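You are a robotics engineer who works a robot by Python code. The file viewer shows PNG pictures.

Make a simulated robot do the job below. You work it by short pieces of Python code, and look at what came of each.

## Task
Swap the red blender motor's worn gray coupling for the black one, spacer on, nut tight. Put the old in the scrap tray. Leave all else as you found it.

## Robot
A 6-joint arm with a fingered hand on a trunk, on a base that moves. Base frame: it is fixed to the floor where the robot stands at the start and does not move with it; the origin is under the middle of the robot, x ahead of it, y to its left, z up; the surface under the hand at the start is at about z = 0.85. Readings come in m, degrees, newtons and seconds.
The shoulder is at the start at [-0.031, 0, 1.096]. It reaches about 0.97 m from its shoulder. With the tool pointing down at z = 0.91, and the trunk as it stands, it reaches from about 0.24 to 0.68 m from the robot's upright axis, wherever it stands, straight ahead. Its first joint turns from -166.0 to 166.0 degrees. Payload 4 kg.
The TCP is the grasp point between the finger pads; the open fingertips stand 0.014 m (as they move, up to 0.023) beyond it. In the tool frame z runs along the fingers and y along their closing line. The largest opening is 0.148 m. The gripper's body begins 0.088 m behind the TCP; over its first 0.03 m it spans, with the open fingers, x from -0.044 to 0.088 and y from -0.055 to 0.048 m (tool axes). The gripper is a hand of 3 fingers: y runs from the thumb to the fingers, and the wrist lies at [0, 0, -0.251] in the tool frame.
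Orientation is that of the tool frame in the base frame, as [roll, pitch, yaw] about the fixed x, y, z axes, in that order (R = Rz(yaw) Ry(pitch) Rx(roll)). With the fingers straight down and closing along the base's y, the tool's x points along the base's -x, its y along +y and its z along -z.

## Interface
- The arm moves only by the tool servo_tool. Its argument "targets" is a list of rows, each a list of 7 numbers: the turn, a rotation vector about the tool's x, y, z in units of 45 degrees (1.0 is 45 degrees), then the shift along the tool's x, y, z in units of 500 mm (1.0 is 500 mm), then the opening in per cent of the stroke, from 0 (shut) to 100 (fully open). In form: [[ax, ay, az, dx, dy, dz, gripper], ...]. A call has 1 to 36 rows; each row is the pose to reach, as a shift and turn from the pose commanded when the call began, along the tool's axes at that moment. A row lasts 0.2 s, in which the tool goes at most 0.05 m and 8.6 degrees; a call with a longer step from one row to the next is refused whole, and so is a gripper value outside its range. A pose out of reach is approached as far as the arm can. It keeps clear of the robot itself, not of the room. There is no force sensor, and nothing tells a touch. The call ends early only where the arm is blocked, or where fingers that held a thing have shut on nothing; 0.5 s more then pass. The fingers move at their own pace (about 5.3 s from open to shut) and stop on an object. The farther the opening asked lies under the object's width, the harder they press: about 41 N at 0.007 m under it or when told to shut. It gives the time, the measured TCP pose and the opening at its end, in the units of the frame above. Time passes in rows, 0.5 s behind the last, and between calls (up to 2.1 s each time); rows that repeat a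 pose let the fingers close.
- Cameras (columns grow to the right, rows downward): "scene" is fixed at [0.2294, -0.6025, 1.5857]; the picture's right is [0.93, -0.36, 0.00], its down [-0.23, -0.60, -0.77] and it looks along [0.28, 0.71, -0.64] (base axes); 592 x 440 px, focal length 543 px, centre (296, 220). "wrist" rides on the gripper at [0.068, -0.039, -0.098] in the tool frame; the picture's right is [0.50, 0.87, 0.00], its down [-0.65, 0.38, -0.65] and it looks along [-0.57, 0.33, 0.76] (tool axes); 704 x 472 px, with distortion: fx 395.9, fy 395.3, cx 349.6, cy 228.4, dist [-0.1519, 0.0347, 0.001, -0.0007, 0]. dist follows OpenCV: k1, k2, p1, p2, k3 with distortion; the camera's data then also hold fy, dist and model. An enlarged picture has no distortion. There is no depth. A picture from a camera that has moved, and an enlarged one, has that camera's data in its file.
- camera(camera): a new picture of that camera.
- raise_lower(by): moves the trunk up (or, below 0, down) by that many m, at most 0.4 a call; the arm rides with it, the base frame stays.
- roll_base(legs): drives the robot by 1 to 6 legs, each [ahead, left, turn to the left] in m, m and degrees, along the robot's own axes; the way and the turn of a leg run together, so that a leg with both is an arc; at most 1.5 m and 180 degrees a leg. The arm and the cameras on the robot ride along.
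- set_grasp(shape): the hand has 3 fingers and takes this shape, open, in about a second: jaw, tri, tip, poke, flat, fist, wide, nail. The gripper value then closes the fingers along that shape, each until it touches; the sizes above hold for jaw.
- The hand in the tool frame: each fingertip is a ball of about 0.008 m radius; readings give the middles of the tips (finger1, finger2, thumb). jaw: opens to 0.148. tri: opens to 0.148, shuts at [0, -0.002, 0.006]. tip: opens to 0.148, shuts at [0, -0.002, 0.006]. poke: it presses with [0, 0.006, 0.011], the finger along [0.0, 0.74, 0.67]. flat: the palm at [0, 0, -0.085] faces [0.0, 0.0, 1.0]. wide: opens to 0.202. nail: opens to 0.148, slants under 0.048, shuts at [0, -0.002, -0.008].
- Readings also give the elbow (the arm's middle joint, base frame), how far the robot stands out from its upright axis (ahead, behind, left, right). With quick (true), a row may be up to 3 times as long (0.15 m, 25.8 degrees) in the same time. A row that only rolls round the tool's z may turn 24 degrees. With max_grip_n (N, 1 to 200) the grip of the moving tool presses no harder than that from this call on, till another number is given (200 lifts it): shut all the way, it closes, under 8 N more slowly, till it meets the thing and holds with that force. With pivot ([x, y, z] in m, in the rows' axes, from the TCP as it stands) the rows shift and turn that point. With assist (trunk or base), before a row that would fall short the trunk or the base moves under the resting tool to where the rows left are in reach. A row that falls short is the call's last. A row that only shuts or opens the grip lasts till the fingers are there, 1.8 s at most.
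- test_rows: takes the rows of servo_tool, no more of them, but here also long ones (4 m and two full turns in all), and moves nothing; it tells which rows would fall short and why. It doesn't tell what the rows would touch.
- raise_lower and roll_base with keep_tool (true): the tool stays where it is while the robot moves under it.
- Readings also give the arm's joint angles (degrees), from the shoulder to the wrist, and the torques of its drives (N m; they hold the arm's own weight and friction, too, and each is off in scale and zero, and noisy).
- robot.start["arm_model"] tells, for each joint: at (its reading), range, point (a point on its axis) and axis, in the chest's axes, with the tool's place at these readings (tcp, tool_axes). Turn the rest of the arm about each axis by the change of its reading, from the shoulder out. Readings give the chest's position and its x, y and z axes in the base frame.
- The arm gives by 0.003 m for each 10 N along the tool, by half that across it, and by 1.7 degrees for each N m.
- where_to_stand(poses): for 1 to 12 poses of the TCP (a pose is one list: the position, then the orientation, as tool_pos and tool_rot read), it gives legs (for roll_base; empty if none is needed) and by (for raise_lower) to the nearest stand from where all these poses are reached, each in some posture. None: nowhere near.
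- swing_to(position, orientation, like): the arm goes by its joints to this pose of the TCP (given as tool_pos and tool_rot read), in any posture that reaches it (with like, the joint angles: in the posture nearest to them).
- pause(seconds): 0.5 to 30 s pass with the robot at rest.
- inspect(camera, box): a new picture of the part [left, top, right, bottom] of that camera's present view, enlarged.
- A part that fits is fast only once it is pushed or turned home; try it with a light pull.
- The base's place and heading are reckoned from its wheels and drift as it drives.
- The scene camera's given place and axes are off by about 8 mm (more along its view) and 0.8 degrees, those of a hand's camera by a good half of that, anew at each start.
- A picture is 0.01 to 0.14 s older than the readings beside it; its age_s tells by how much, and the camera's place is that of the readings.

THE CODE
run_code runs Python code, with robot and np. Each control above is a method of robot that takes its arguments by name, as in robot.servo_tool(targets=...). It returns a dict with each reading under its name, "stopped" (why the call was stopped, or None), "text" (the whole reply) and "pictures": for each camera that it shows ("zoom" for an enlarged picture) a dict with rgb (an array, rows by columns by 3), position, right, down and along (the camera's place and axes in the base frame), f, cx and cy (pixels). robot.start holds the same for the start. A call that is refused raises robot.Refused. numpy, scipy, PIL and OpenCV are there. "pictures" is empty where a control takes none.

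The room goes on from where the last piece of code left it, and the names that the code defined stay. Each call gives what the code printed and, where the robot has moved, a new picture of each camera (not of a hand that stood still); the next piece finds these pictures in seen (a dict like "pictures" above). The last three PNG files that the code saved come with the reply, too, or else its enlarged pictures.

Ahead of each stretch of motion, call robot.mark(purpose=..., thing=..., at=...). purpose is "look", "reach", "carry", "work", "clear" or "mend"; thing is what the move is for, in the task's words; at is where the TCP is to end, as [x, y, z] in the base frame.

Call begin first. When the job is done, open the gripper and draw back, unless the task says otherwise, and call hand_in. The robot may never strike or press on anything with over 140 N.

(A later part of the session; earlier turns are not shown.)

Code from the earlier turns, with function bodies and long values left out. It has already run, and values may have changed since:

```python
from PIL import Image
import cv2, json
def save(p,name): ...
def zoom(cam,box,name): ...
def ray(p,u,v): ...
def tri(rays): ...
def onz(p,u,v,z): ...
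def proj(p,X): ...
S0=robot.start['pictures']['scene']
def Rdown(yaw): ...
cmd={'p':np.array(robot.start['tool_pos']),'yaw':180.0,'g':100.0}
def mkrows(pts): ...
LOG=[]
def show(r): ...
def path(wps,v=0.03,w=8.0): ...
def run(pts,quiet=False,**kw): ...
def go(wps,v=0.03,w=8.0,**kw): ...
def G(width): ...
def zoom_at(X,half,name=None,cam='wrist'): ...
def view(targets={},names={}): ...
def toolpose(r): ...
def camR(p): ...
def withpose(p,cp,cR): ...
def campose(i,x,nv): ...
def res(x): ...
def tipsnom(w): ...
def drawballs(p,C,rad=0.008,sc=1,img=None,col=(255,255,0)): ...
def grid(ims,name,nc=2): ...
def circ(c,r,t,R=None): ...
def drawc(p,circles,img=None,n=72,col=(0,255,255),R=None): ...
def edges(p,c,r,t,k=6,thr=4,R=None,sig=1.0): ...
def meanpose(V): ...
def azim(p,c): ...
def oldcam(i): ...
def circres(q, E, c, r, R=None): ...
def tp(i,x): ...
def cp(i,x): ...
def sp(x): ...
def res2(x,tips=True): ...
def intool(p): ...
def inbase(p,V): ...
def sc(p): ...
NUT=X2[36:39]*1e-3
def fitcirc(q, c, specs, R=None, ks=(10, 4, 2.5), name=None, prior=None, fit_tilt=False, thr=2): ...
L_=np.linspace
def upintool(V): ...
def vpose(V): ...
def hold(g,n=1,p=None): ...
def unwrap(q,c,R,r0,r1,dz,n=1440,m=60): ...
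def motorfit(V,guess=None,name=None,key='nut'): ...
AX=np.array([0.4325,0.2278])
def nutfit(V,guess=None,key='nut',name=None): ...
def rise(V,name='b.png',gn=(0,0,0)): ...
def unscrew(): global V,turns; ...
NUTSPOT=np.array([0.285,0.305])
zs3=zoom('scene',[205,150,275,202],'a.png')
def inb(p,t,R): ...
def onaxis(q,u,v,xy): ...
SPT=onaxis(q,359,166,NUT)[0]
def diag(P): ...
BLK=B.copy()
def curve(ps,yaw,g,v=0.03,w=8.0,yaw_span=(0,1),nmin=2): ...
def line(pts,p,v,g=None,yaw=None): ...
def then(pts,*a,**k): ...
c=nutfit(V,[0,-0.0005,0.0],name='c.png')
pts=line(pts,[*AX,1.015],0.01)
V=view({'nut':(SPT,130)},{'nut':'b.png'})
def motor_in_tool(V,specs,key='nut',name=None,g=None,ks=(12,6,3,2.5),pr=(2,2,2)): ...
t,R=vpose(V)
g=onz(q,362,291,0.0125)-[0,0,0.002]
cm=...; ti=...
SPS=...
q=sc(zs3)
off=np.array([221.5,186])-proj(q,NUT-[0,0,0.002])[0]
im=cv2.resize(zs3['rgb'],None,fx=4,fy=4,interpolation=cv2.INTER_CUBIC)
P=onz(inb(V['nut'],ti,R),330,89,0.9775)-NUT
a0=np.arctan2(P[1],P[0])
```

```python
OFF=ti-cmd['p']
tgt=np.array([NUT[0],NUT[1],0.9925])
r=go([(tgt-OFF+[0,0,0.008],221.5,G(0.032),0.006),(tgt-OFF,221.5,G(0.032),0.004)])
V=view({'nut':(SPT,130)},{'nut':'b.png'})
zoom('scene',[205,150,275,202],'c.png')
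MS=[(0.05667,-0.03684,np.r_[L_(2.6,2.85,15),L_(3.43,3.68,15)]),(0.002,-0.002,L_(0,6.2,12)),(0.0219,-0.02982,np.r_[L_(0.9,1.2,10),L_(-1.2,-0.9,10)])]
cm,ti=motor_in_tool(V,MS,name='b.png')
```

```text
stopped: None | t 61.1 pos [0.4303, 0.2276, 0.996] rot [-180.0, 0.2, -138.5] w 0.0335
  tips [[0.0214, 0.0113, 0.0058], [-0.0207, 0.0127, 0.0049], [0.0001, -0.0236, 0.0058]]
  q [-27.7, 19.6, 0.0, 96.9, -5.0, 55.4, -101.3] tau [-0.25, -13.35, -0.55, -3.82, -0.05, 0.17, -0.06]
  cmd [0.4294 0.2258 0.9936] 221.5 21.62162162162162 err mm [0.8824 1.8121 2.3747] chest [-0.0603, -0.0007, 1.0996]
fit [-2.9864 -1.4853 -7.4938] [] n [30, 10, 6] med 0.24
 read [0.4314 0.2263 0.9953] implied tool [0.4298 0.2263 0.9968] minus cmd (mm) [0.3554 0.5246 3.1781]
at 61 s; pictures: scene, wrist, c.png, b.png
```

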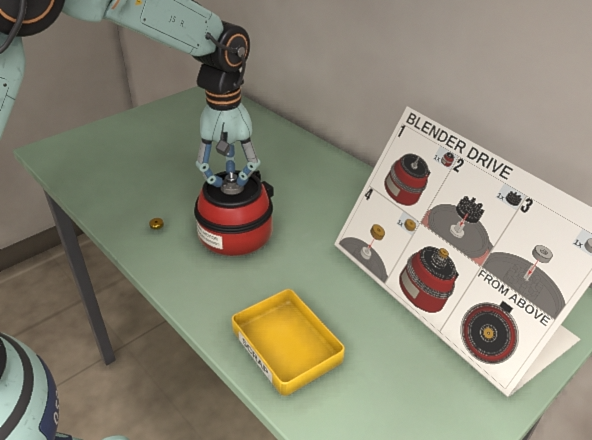

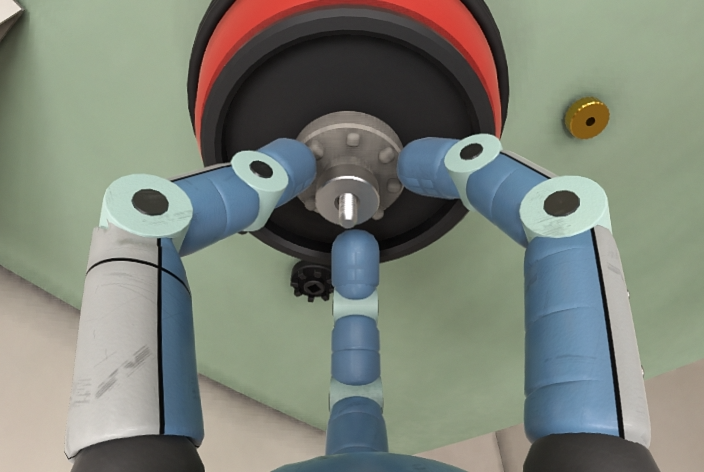

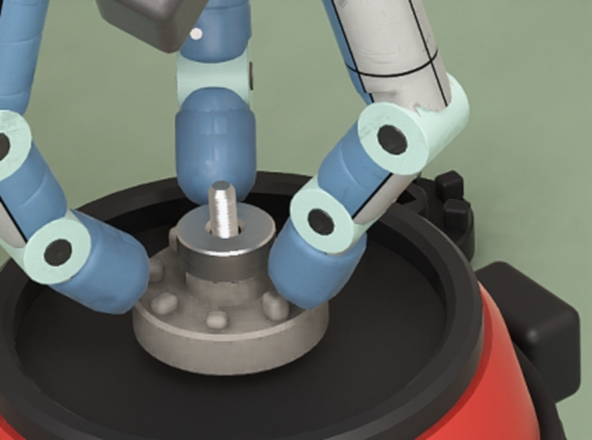

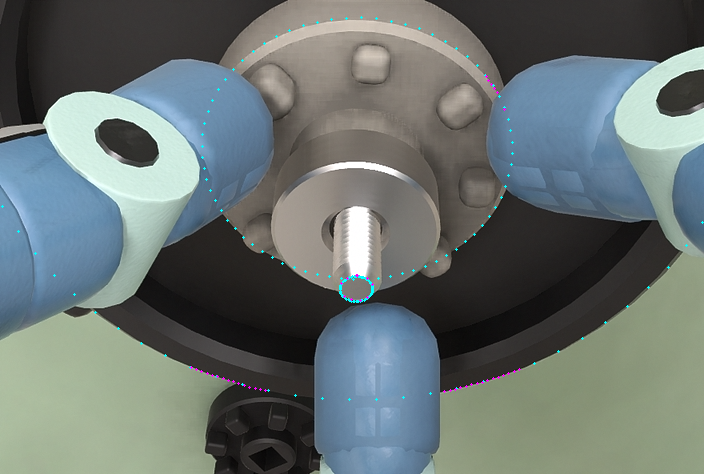

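```python
xy=cmd['p'][:2]+(NUT[:2]-ti[:2]);print(xy)
robot.mark(purpose='reach',thing='spacer',at=[*xy,0.995])
pts=line([],[*(cmd['p'][:2]+xy)/2,0.9975],0.01);pts=line(pts,[*xy,0.9965],0.01);pts=line(pts,[*xy,0.9945],0.01)
pts+=[(pts[-1][0],cmd['yaw'],G(0.012))]*2
r=run(pts,max_grip_n=6)
V=view({'nut':(SPT,130)},{'nut':'b.png'})
zoom('scene',[205,150,275,202],'c.png')
cm,ti=motor_in_tool(V,MS[:2],name='a.png')
```

```text
[0.4326 0.2266]
stopped: None | t 63.1 pos [0.4328, 0.2281, 0.9966] rot [179.9, -0.1, -138.6] w 0.0185
  tips [[0.0191, 0.0122, 0.0066], [-0.0129, 0.0092, 0.0039], [-0.0004, -0.0168, 0.0063]]
  q [-27.5, 20.0, 0.0, 95.9, -4.9, 56.3, -101.6] tau [-1.07, -12.65, -0.35, -4.93, -0.13, -0.47, 0.02]
  cmd [0.4326 0.2266 0.9945] 221.5 8.108108108108109 err mm [0.1886 1.4699 2.1   ] chest [-0.0604, -0.0009, 1.0995]
fit [-0.2855  0.6594 -6.7481] [] n [30, 11] med 0.22
 read [0.4347 0.226  0.9967] implied tool [0.4332 0.2265 0.9976] minus cmd (mm) [ 0.5768 -0.1521  3.0627]
at 63 s; pictures: scene, wrist, b.png, c.png, a.png
```

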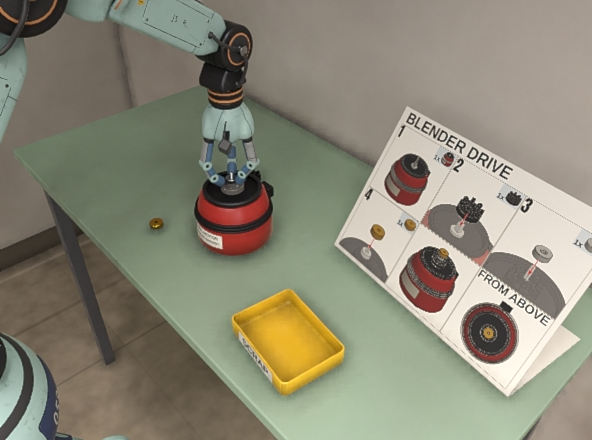

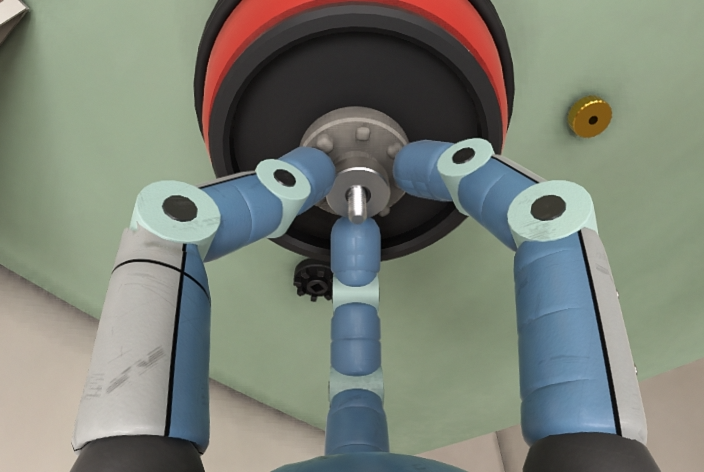

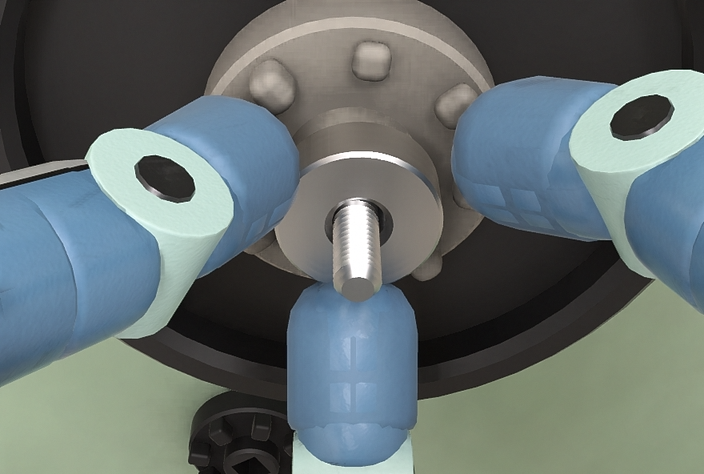

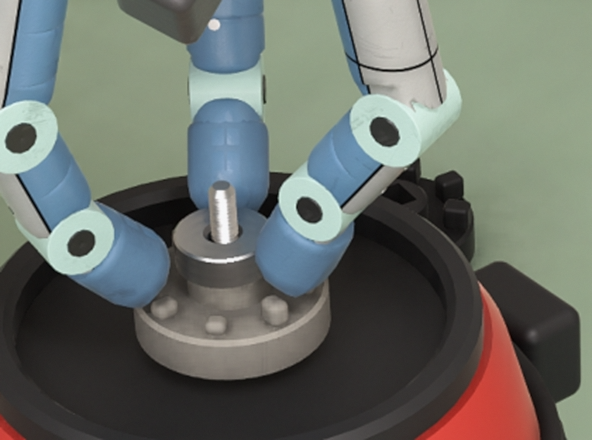

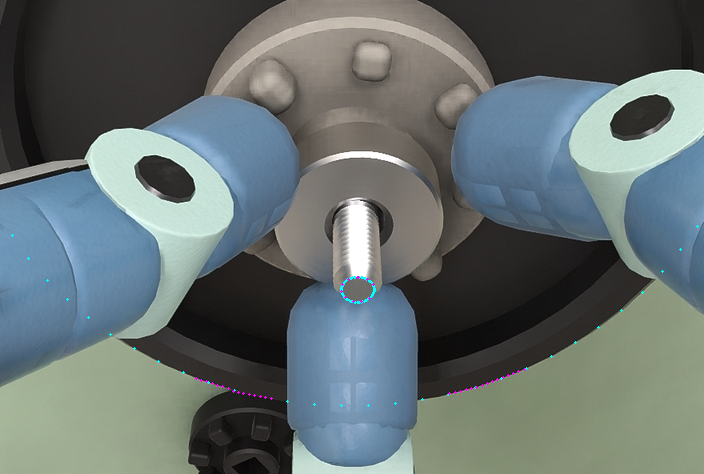

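```python
robot.mark(purpose='mend',thing='spacer',at=[*xy,1.015])
pts=[(np.array([*xy,0.999]),cmd['yaw'],G(0.034))]*2
pts=line(pts,[*xy,1.015],0.008)
r=run(pts)
r=robot.set_grasp(shape='nail');cmd['g']=100;LOG.append((dict(cmd),r));show(r)
r=run(hold(G(0.034),3))
V=view({'nut':(NUT,130)},{'nut':'b.png','shand':'a.png'})
zoom('scene',[195,135,275,195],'c.png')
```

```text
stopped: None | t 64.3 pos [0.4348, 0.227, 1.0139] rot [-179.9, -0.1, -138.6] w 0.0347
  tips [[0.0223, 0.0132, 0.0057], [-0.0226, 0.0123, 0.007], [0.0, -0.0251, 0.0055]]
  q [-27.6, 18.8, 0.0, 94.7, -4.8, 58.6, -101.6] tau [-0.87, -16.0, -0.4, -6.9, -0.03, 0.03, -0.06]
  cmd [0.4326 0.2266 1.015 ] 221.5 22.972972972972975 err mm [ 2.1886  0.3699 -1.1   ] chest [-0.0599, -0.0006, 1.0995]
stopped: None | t 65.2 pos [0.4348, 0.227, 1.0136] rot [-179.9, -0.1, -138.6] w 0.1404
  tips [[0.0694, 0.0402, 0.0077], [-0.07, 0.0417, 0.0055], [0.0006, -0.0811, 0.008]]
  q [-27.6, 18.9, 0.0, 94.7, -4.8, 58.6, -101.6] tau [-0.71, -16.39, -0.56, -6.56, 0.01, -0.02, -0.08]
  cmd [0.4326 0.2266 1.015 ] 221.5 100 err mm [ 2.1886  0.3699 -1.4   ] chest [-0.06, -0.0006, 1.0995]
stopped: None | t 68.0 pos [0.4348, 0.227, 1.0135] rot [-179.9, -0.1, -138.6] w 0.0343
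  tips [[0.021, 0.0128, -0.007], [-0.0209, 0.0116, -0.0084], [-0.0005, -0.0261, -0.0083]]
  q [-27.6, 18.9, 0.0, 94.7, -4.8, 58.6, -101.6] tau [-0.89, -16.28, -0.38, -7.11, -0.02, -0.06, -0.04]
  cmd [0.4326 0.2266 1.015 ] 221.5 22.972972972972975 err mm [ 2.1886  0.3699 -1.5   ] chest [-0.06, -0.0006, 1.0995]
at 68 s; pictures: scene, wrist, b.png, a.png, c.png
```

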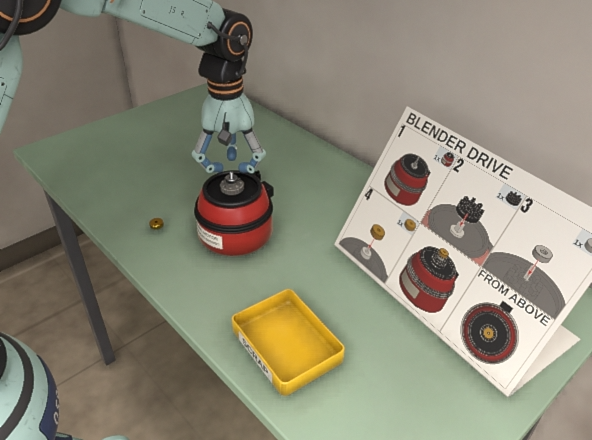

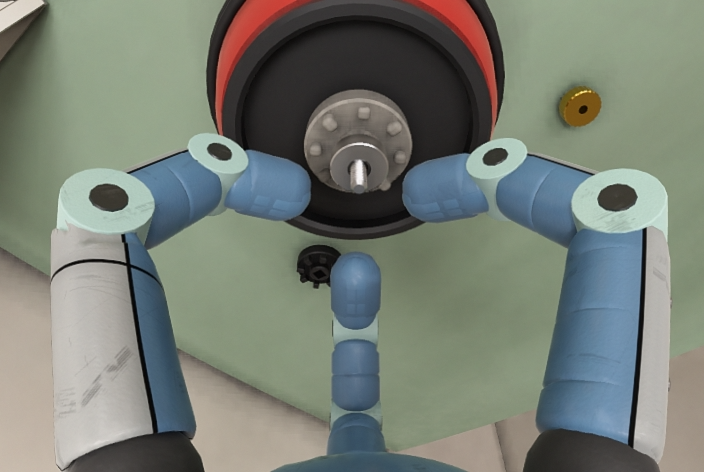

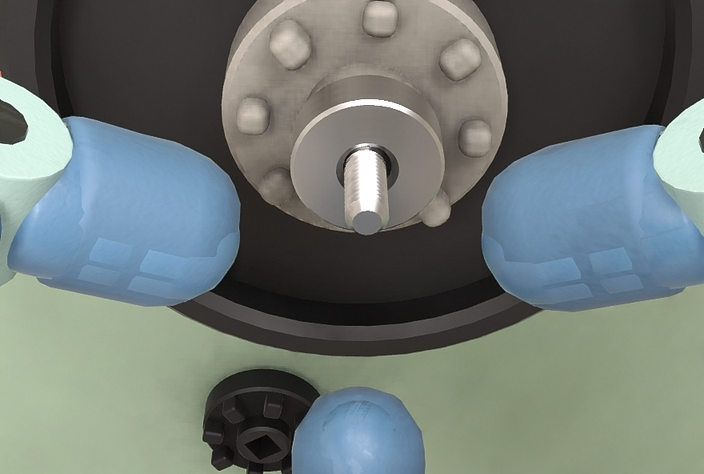

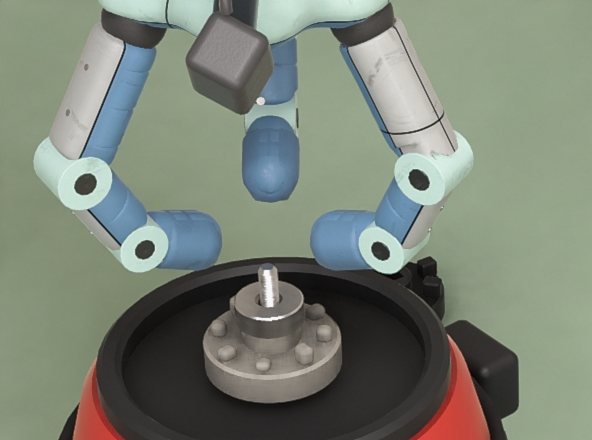

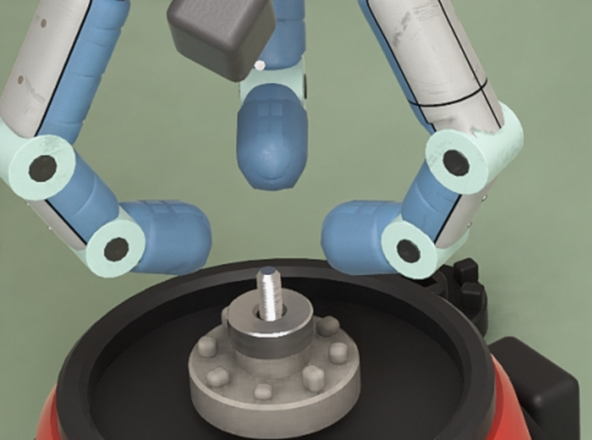

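```python
cm,ti=motor_in_tool(V,[(0.05667,-0.03684,np.r_[L_(2.65,3.6,30)]),(0.002,-0.002,L_(0,6.2,12)),(0.0219,-0.02982,np.r_[L_(1.3,2.2,15),L_(-2.2,-1.3,15)])])
za=zoom('wrist',[215,135,335,235],'a.png');zb_=zoom('wrist',[385,135,505,235],'b.png');zc_=zoom('wrist',[300,240,410,340],'b.png')
zd_=zoom('scene',[205,153,255,180],'c.png')
grid([za['rgb'],zb_['rgb']],'a.png')
```

```text
fit [0.5562 1.2402 9.6822] [] n [30, 11, 30] med 0.24
 read [0.434  0.2266 1.0143] implied tool [0.4342 0.2266 1.014 ] minus cmd (mm) [ 1.5938 -0.0279 -1.0059]
at 68 s; pictures: b.png, c.png, a.png
```

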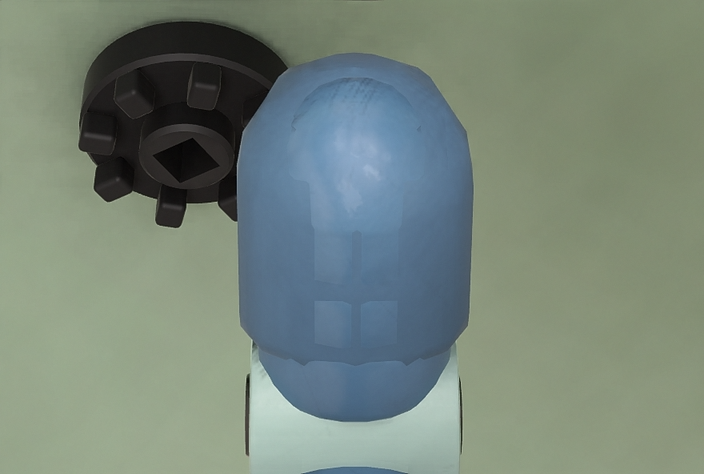

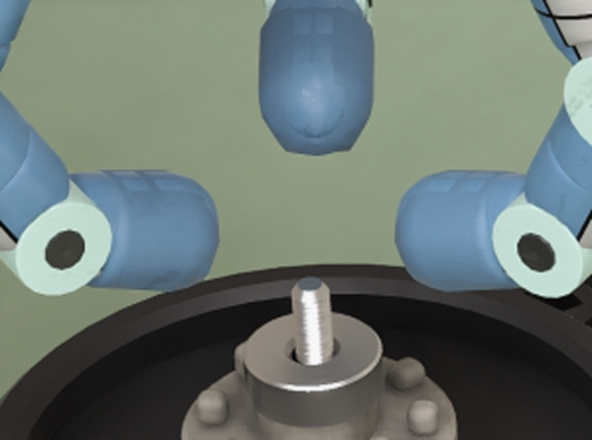

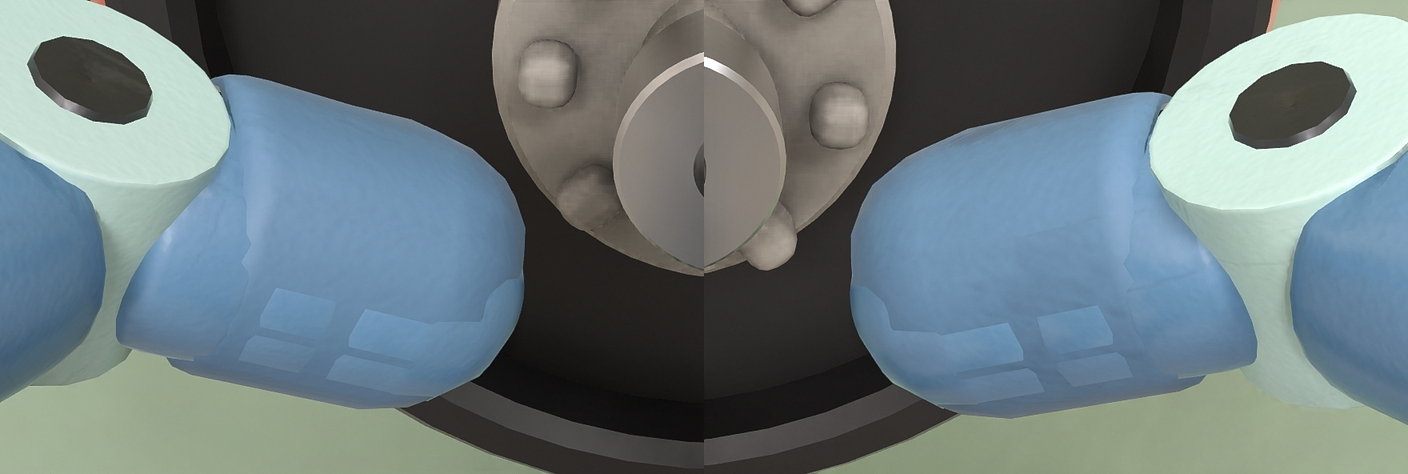

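```python
xy=np.array([0.4317,0.2272])
robot.mark(purpose='reach',thing='spacer',at=[*xy,0.981])
pts=line([],[*xy,0.995],0.007,g=G(0.029));pts=line(pts,[*xy,0.985],0.004);pts=line(pts,[*xy,0.981],0.002)
r=run(pts,max_grip_n=5)
V=view({'nut':(SPT,130)},{'nut':'b.png'})
zoom('scene',[205,158,260,199],'c.png')
cm,ti=motor_in_tool(V,MS,name='a.png')
```

```text
stopped: None | t 69.8 pos [0.4309, 0.2271, 0.9816] rot [-179.9, -0.1, -138.6] w 0.0292
  tips [[0.019, 0.0106, -0.0081], [-0.0194, 0.0106, -0.009], [-0.0002, -0.0218, -0.0085]]
  q [-27.6, 21.0, 0.0, 97.1, -5.1, 54.0, -101.1] tau [-0.56, -14.23, -0.76, -5.52, -0.24, -0.42, -0.01]
  cmd [0.4317 0.2272 0.981 ] 221.5 19.594594594594597 err mm [-0.8 -0.1  0.6] chest [-0.0604, -0.0007, 1.0995]
fit [ -0.3975  -1.4    -22.6938] [] n [27, 11, 7] med 0.23
 read [0.4336 0.2276 0.9821] implied tool [0.4317 0.2279 0.9816] minus cmd (mm) [0.0262 0.7201 0.6178]
at 70 s; pictures: scene, wrist, b.png, c.png, a.png
```

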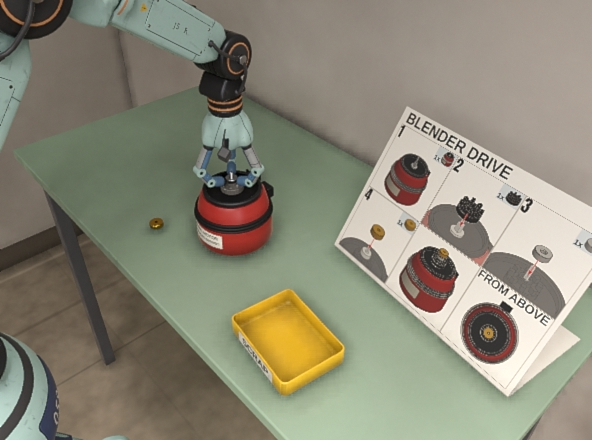

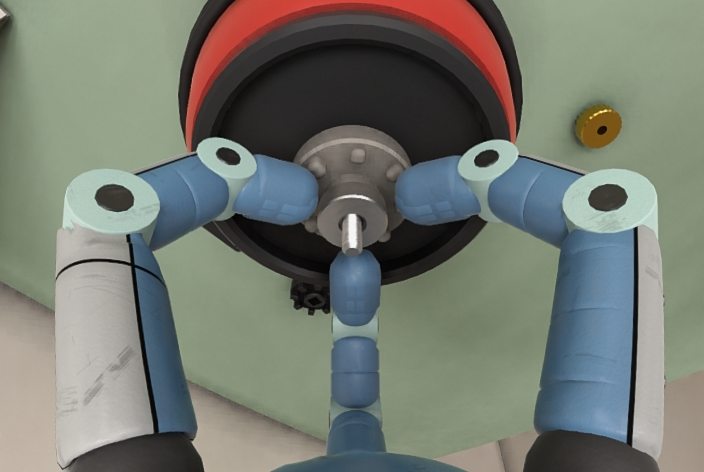

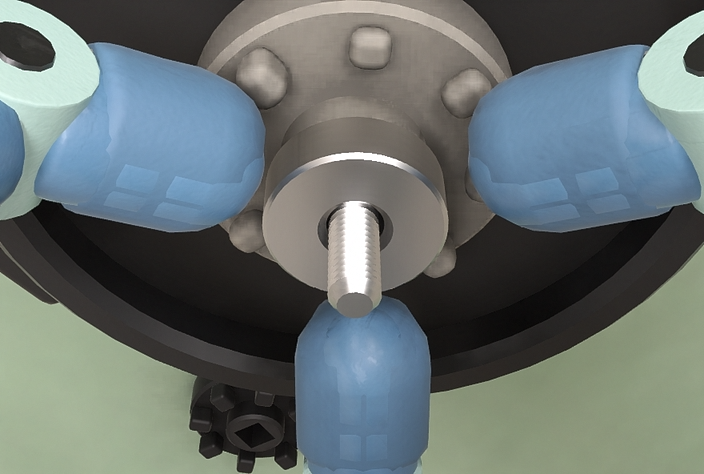

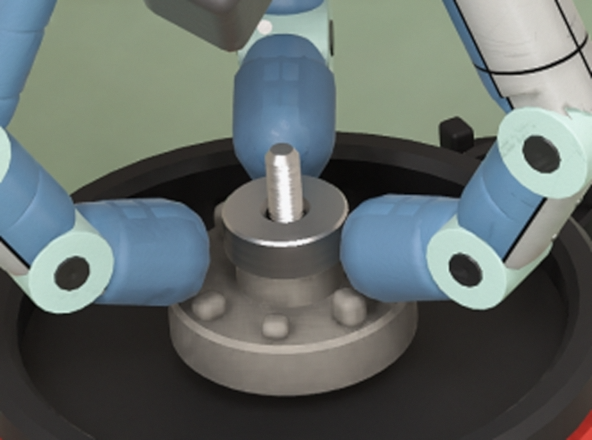

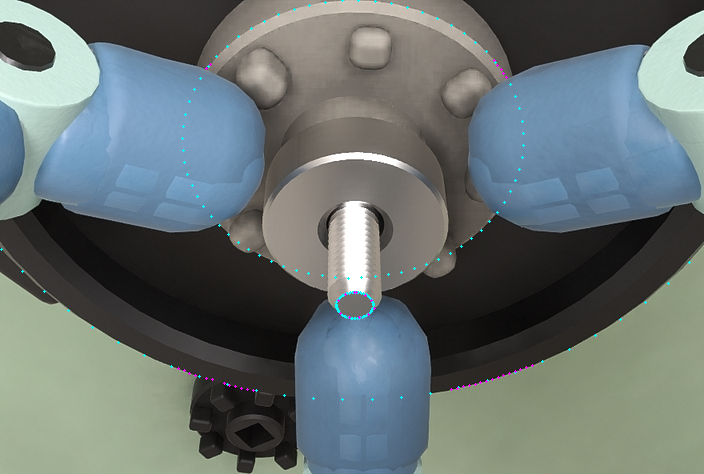

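```python
xy=np.array([0.4324,0.2268])
robot.mark(purpose='carry',thing='spacer',at=[*xy,0.990])
pts=hold(0,2,[*xy,0.9808])
pts=line(pts,[*xy,0.990],0.004)
r=run(pts,max_grip_n=5)
V=view({'nut':(SPT,130)},{'nut':'b.png'})
zoom('scene',[205,158,260,199],'c.png')
```

```text
stopped: None | t 71.8 pos [0.4322, 0.2272, 0.9909] rot [-179.9, -0.1, -138.6] w 0.0182
  tips [[0.0152, 0.0079, -0.0083], [-0.0157, 0.0078, -0.0069], [0.0003, -0.0166, -0.0085]]
  q [-27.5, 20.4, 0.0, 96.5, -5.0, 55.3, -101.4] tau [-0.96, -16.51, -0.21, -6.69, -0.06, 0.03, -0.04]
  cmd [0.4324 0.2268 0.99  ] 221.5 0 err mm [-0.2  0.4  0.9] chest [-0.0599, -0.0006, 1.0995]
at 72 s; pictures: scene, wrist, b.png, c.png
```

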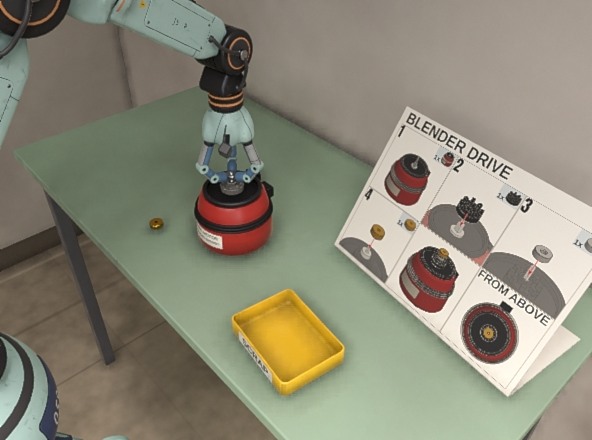

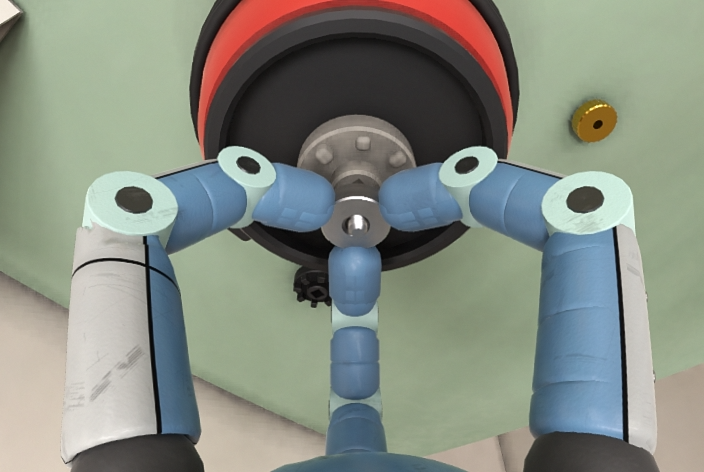

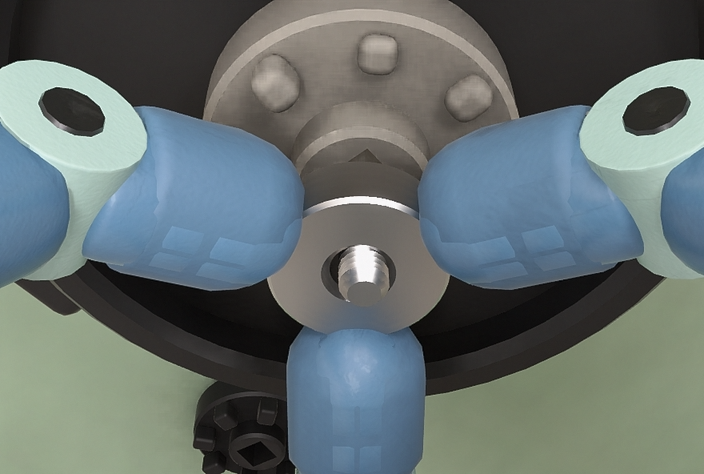

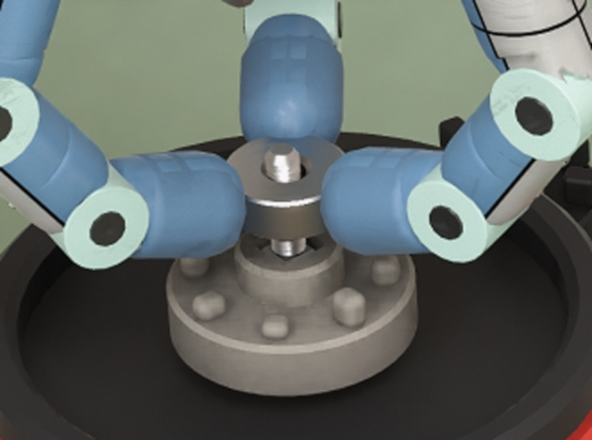

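```python
SPH=[(0.0101,0,L_(-0.6,0.6,16)),(0.00405,0,L_(0.8,5.5,30)),(0.01075,-0.0007,np.r_[L_(1.8,2.4,10),L_(-2.4,-1.8,10)])]
def spfit(V,g,name=None,key='nut',specs=None,**k):
    t,R=vpose(V);q=intool(V[key])
    return fitcirc(q,g,specs or SPH,R=R.inv(),ks=(6,3,2.5),name=name,prior=(g,[2,2,2]),**k)
g=onz(intool(V['nut']),358,272,-0.008)
cs=spfit(V,g,'a.png')
r=run(line(line([],[*xy,1.006],0.004),[*xy,1.025],0.008))
V=view({'nut':(NUT,130)},{'nut':'b.png'})
cs=spfit(V,cs,'b.png')
V['hub']=zoom_at(NUT-[0,0,0.022],59,'c.png');VH=V
```

```text
fit [  2.4452  -1.8206 -11.9002] [] n [16, 14, 20] med 0.33
stopped: None | t 73.6 pos [0.4335, 0.2274, 1.0264] rot [-179.9, -0.1, -138.6] w 0.0182
  tips [[0.0152, 0.0079, -0.0083], [-0.0157, 0.0078, -0.0069], [0.0003, -0.0166, -0.0085]]
  q [-27.8, 18.0, 0.0, 93.9, -4.8, 60.2, -101.5] tau [-0.48, -15.5, -0.48, -7.12, -0.04, 0.07, -0.07]
  cmd [0.4324 0.2268 1.025 ] 221.5 0 err mm [1.1 0.6 1.4] chest [-0.06, -0.0006, 1.0995]
fit [  2.1383  -1.7727 -11.5173] [] n [16, 14, 19] med 0.52
at 74 s; pictures: scene, wrist, a.png, b.png, c.png
```

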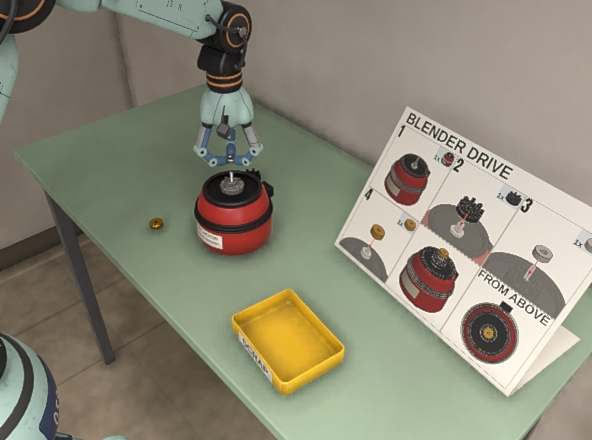

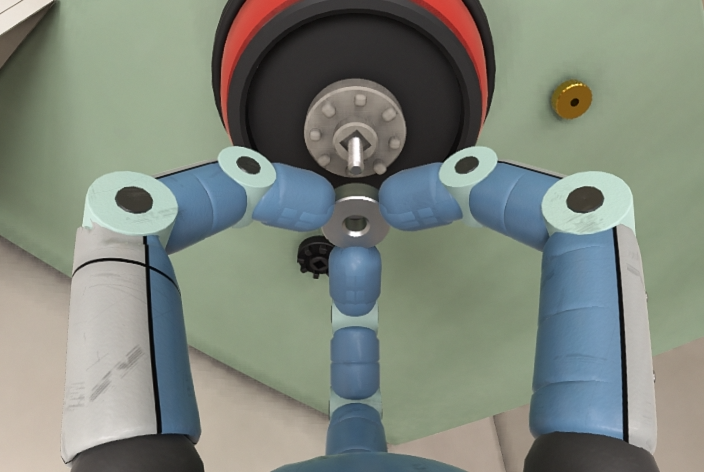

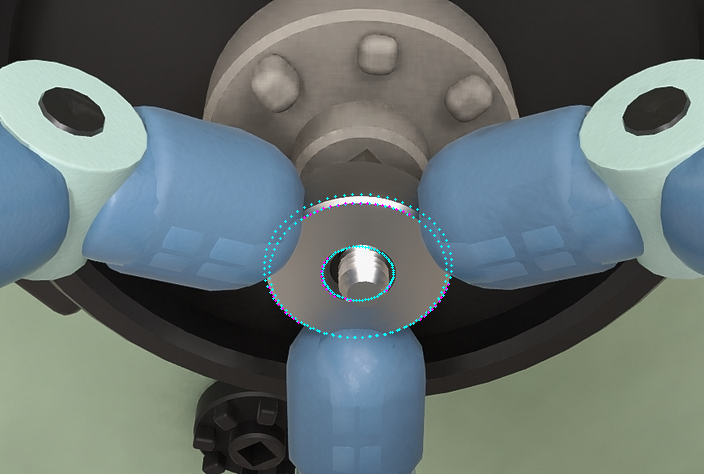

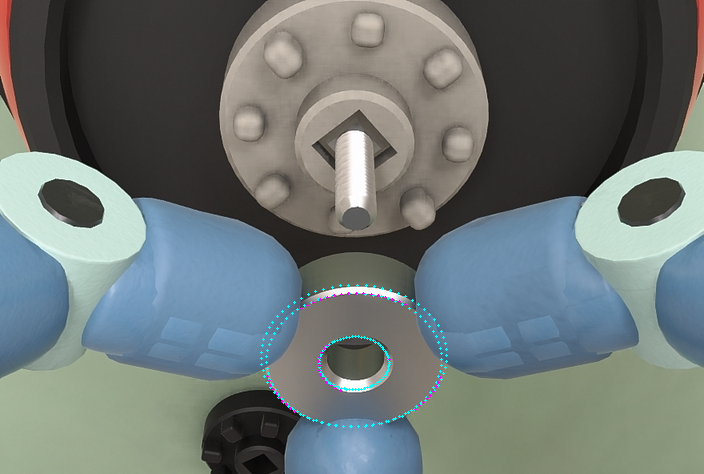

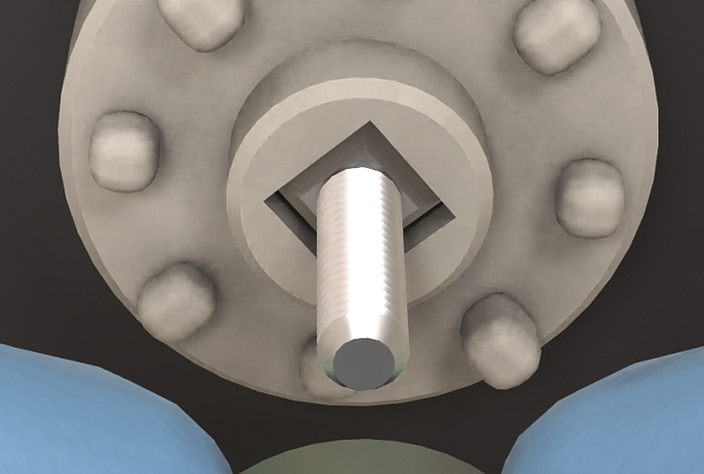

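```python
SPSPOT=np.array([0.325,0.385])
robot.mark(purpose='carry',thing='spacer',at=[*SPSPOT,0.849])
pts=curve([[0.385,0.297,1.022],[0.34,0.363,0.975],[*SPSPOT,0.91],[*SPSPOT,0.872]],221.5,0,v=0.025)
pts=line(pts,[*SPSPOT,0.856],0.008);pts=line(pts,[*SPSPOT,0.849],0.0025)
r=run(pts)
V=view({'nut':([*SPSPOT,0.857],130)},{'nut':'b.png','shand':'a.png'})
```

```text
stopped: None | t 77.3 pos [0.3258, 0.3841, 0.8501] rot [-179.9, -0.1, -138.6] w 0.0182
  tips [[0.0152, 0.0079, -0.0083], [-0.0138, 0.0093, -0.008], [0.0003, -0.0166, -0.0085]]
  q [-47.5, 36.2, 0.0, 99.2, -10.5, 39.0, -76.0] tau [-2.24, -18.38, -0.63, -5.46, -0.07, -0.09, -0.03]
  cmd [0.325 0.385 0.849] 221.5 0 err mm [ 0.8 -0.9  1.1] chest [-0.06, -0.0006, 1.0995]
at 77 s; pictures: scene, wrist, b.png, a.png
```

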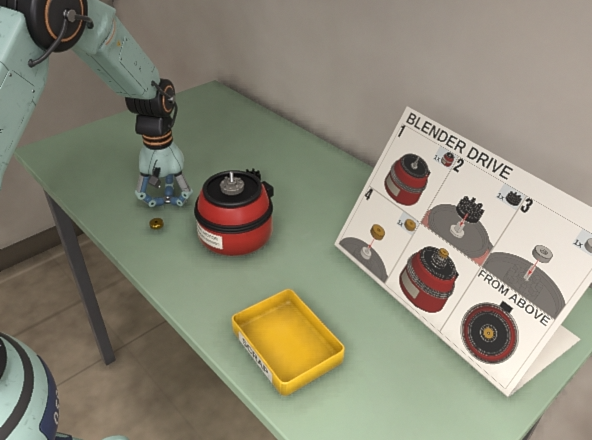

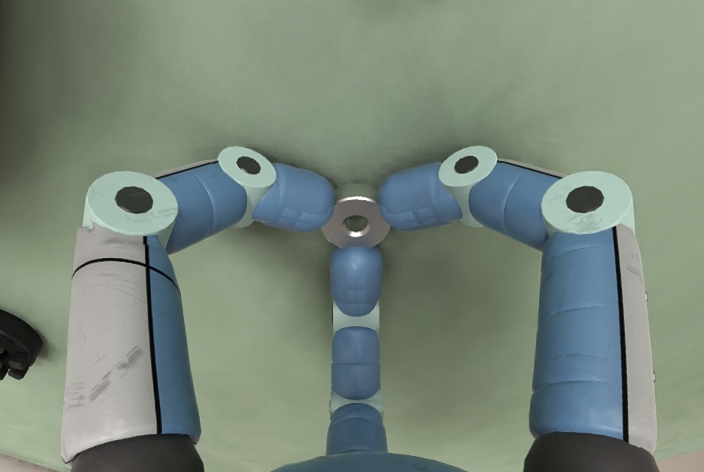

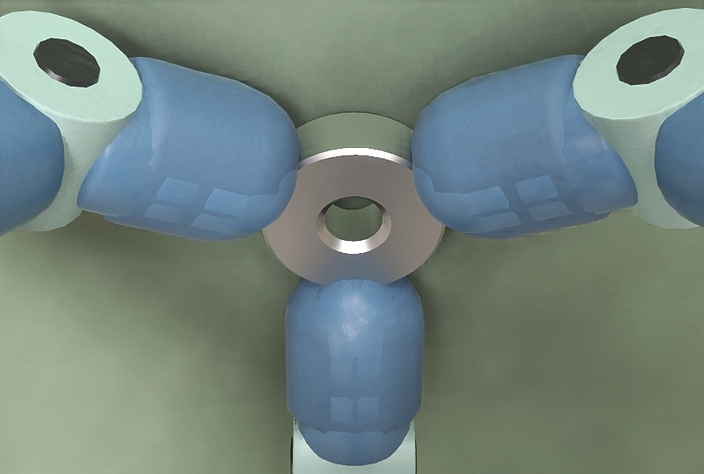

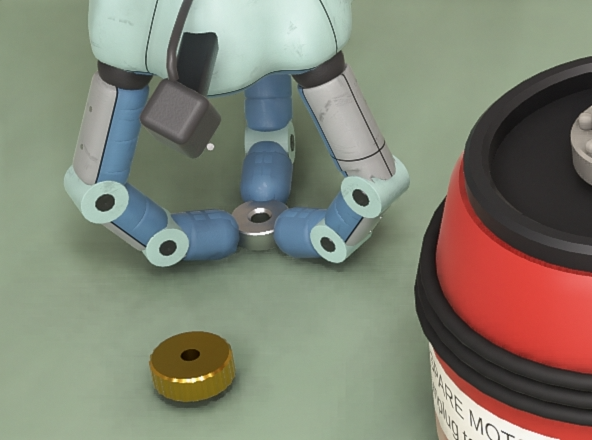

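```python
robot.mark(purpose='clear',thing='spacer',at=[*SPSPOT,0.90])
pts=hold(G(0.031),1);pts=line(pts,[*SPSPOT,0.865],0.008);pts=line(pts,[*SPSPOT,0.90],0.02)
r=run(pts)
V=view({'nut':([*SPSPOT,0.857],80)},{'nut':'a.png'});VSP=V
r=robot.set_grasp(shape='jaw');cmd['g']=100;LOG.append((dict(cmd),r))
xy=np.array([0.4322,0.2271])
robot.mark(purpose='reach',thing='gray coupling',at=[*xy,0.9785])
pts=curve([[0.33,0.378,0.97],[0.365,0.325,1.04],[0.42,0.245,1.04],[*xy,1.025]],221.5,G(0.054),v=0.025)
pts=line(pts,[*xy,1.002],0.008)
r=run(pts,max_grip_n=12)
V=view({'nut':(NUT-[0,0,0.015],130)},{'nut':'b.png'})
MS2=[(0.05667,-0.03684,np.r_[L_(2.6,2.85,15),L_(3.43,3.68,15)]),(0.002,-0.002,L_(0,6.2,12)),(0.0219,-0.02982,np.r_[L_(1.3,2.2,15),L_(-2.2,-1.3,15)])]
cm,ti=motor_in_tool(V,MS2,name='b.png')
```

```text
stopped: None | t 79.4 pos [0.3254, 0.3874, 0.8986] rot [-179.9, -0.1, -138.6] w 0.0309
  tips [[0.0202, 0.0119, -0.0083], [-0.0203, 0.0122, -0.0075], [0.0004, -0.0246, -0.008]]
  q [-48.3, 31.3, 0.0, 98.5, -9.6, 44.5, -76.5] tau [-1.7, -18.49, -0.49, -5.78, 0.03, 0.03, -0.08]
  cmd [0.325 0.385 0.9  ] 221.5 20.945945945945947 err mm [ 0.4  2.4 -1.4] chest [-0.0599, -0.0005, 1.0995]
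stopped: None | t 83.7 pos [0.4329, 0.2271, 1.0017] rot [-179.9, -0.1, -138.6] w 0.0537
  tips [[0.0295, 0.0172, 0.0059], [-0.0304, 0.0177, 0.0056], [-0.0002, -0.0349, 0.006]]
  q [-27.6, 19.6, 0.0, 95.8, -5.0, 56.8, -101.4] tau [-0.53, -16.71, -0.28, -6.46, 0.01, -0.05, -0.06]
  cmd [0.4322 0.2271 1.002 ] 221.5 36.486486486486484 err mm [ 0.7  0.  -0.3] chest [-0.06, -0.0006, 1.0995]
fit [-0.3185 -0.1212 -2.7112] [] n [29, 10, 30] med 0.27
 read [0.4344 0.2275 1.0001] implied tool [0.4326 0.227  1.0016] minus cmd (mm) [ 0.449  -0.0685 -0.3997]
at 84 s; pictures: scene, wrist, a.png, b.png
```

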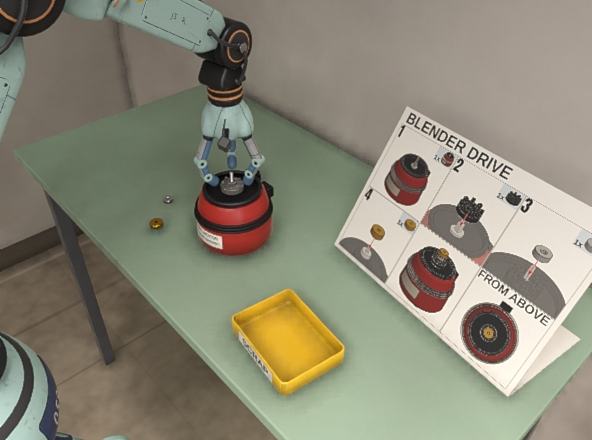

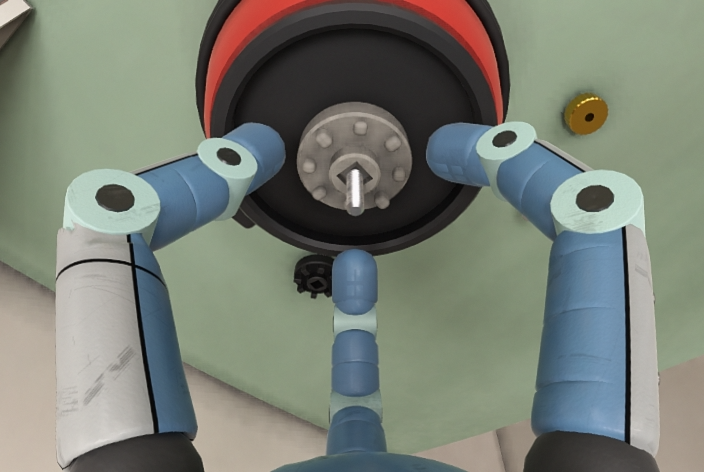

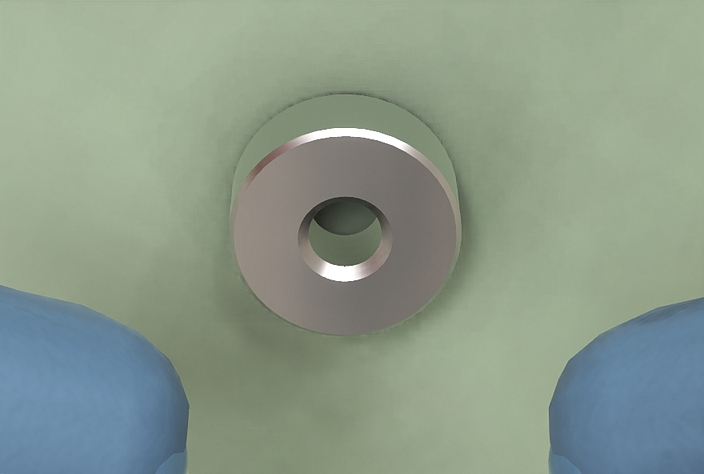

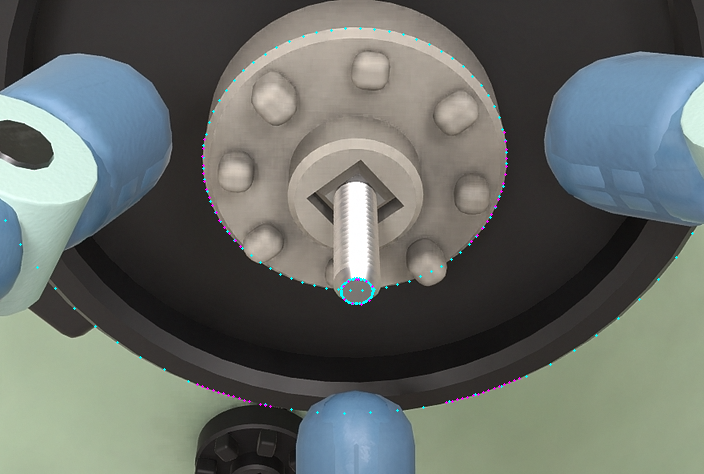

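```python
V['hub']=zoom_at(NUT-[0,0,0.022],65);VG=V;VG['cm']=cm
zseat=zoom('scene',[205,158,260,199],'c.png')
xy=np.array([0.4324,0.2272])
pts=line([],[*xy,0.984],0.006);pts=line(pts,[*xy,0.9788],0.003)
pts+=[(pts[-1][0],cmd['yaw'],G(0.034))]*2
r=run(pts,max_grip_n=12)
V=view({'nut':(NUT-[0,0,0.02],130)},{'nut':'a.png'});VG2=V
robot.mark(purpose='carry',thing='gray coupling',at=[*xy,0.992])
r=run(line([],[*xy,0.992],0.003))
V=view({'nut':(NUT-[0,0,0.01],130)},{'nut':'b.png'})
zoom('scene',[205,158,260,199],'c.png');
```

```text
stopped: None | t 86.3 pos [0.4323, 0.2289, 0.9788] rot [-179.9, -0.1, -138.6] w 0.0405
  tips [[0.0221, 0.0126, 0.0051], [-0.0214, 0.0126, 0.0047], [0.0002, -0.027, 0.0048]]
  q [-27.5, 21.1, 0.0, 97.3, -5.1, 53.7, -101.1] tau [-0.22, -16.61, -0.36, -6.82, -0.21, 0.04, -0.01]
  cmd [0.4324 0.2272 0.9788] 221.5 22.972972972972975 err mm [-0.1  1.7  0. ] chest [-0.06, -0.0005, 1.0995]
stopped: None | t 87.7 pos [0.4321, 0.2269, 0.9919] rot [-179.9, -0.1, -138.6] w 0.0401
  tips [[0.0221, 0.0126, 0.0051], [-0.0224, 0.0127, 0.0053], [0.0002, -0.027, 0.0048]]
  q [-27.6, 20.2, 0.0, 96.5, -5.0, 55.5, -101.2] tau [-0.67, -16.72, -0.69, -6.71, 0.0, 0.0, -0.03]
  cmd [0.4324 0.2272 0.992 ] 221.5 22.972972972972975 err mm [-0.3 -0.3 -0.1] chest [-0.06, -0.0007, 1.0995]
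at 88 s; pictures: scene, wrist, a.png, b.png, c.png
```

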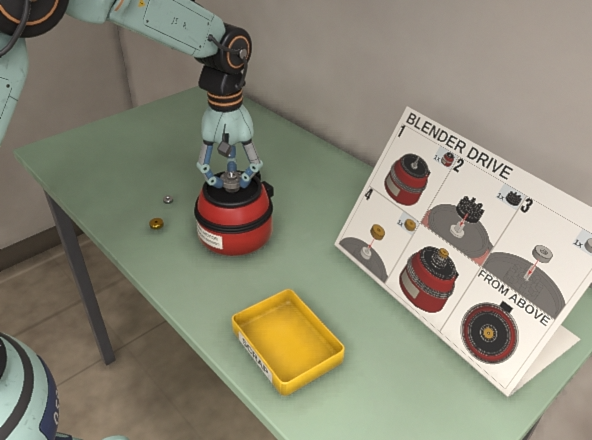

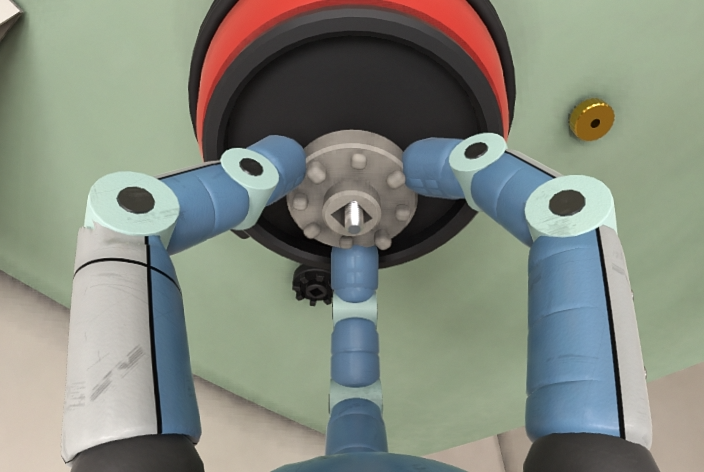

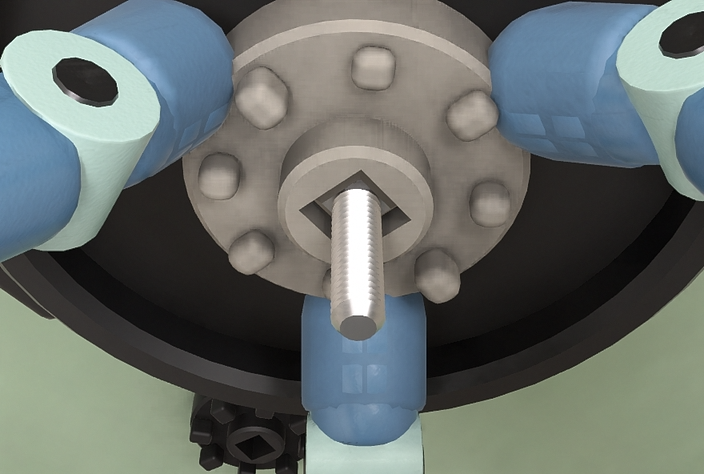

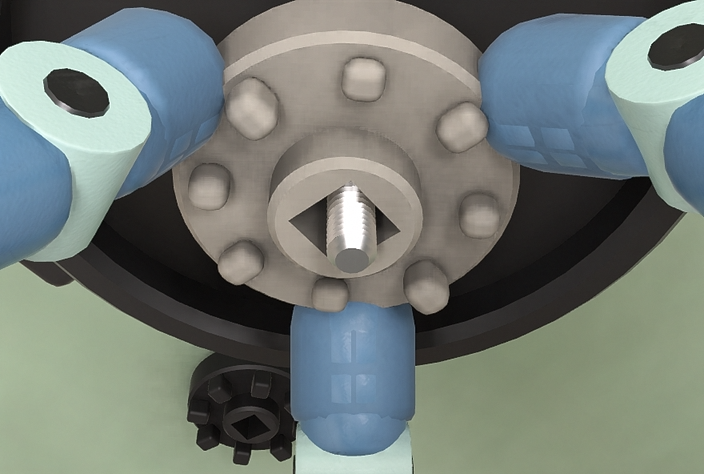

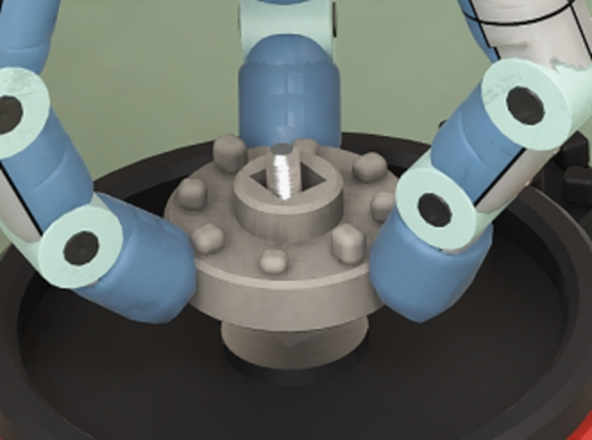

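```python
zt_=zoom('scene',[220,280,360,400],'a.png')
Sx=sc(S0)
TC=np.array([onz(Sx,*uv,0.88) for uv in [(231,319),(289,288),(346,349),(285,386)]]);print(TC,TC.mean(0))
robot.mark(purpose='carry',thing='gray coupling',at=[*TC.mean(0)[:2],0.87])
r=run(line(line([],[*xy,1.022],0.006),[*xy,1.065],0.015))
V=view({'nut':(NUT-[0,0,0.02],110),'hub':(NUT-[0,0,0.022],59)},{'hub':'b.png'});VB=V
zbare=zoom('scene',[205,158,260,199],'c.png');
```

```text
[[ 0.3568 -0.0082  0.88  ]
 [ 0.4709  0.0233  0.88  ]
 [ 0.508  -0.1296  0.88  ]
 [ 0.3954 -0.1579  0.88  ]] [ 0.4328 -0.0681  0.88  ]
stopped: None | t 89.8 pos [0.4318, 0.2254, 1.064] rot [-179.9, -0.1, -138.6] w 0.0401
  tips [[0.0216, 0.0121, 0.005], [-0.0229, 0.012, 0.0054], [0.0002, -0.027, 0.0048]]
  q [-28.1, 15.8, 0.0, 90.7, -4.6, 65.6, -101.7] tau [-1.31, -16.05, -0.53, -6.91, -0.02, 0.05, -0.02]
  cmd [0.4324 0.2272 1.065 ] 221.5 22.972972972972975 err mm [-0.6 -1.8 -1. ] chest [-0.0599, -0.0006, 1.0995]
at 90 s; pictures: scene, wrist, a.png, b.png, c.png
```

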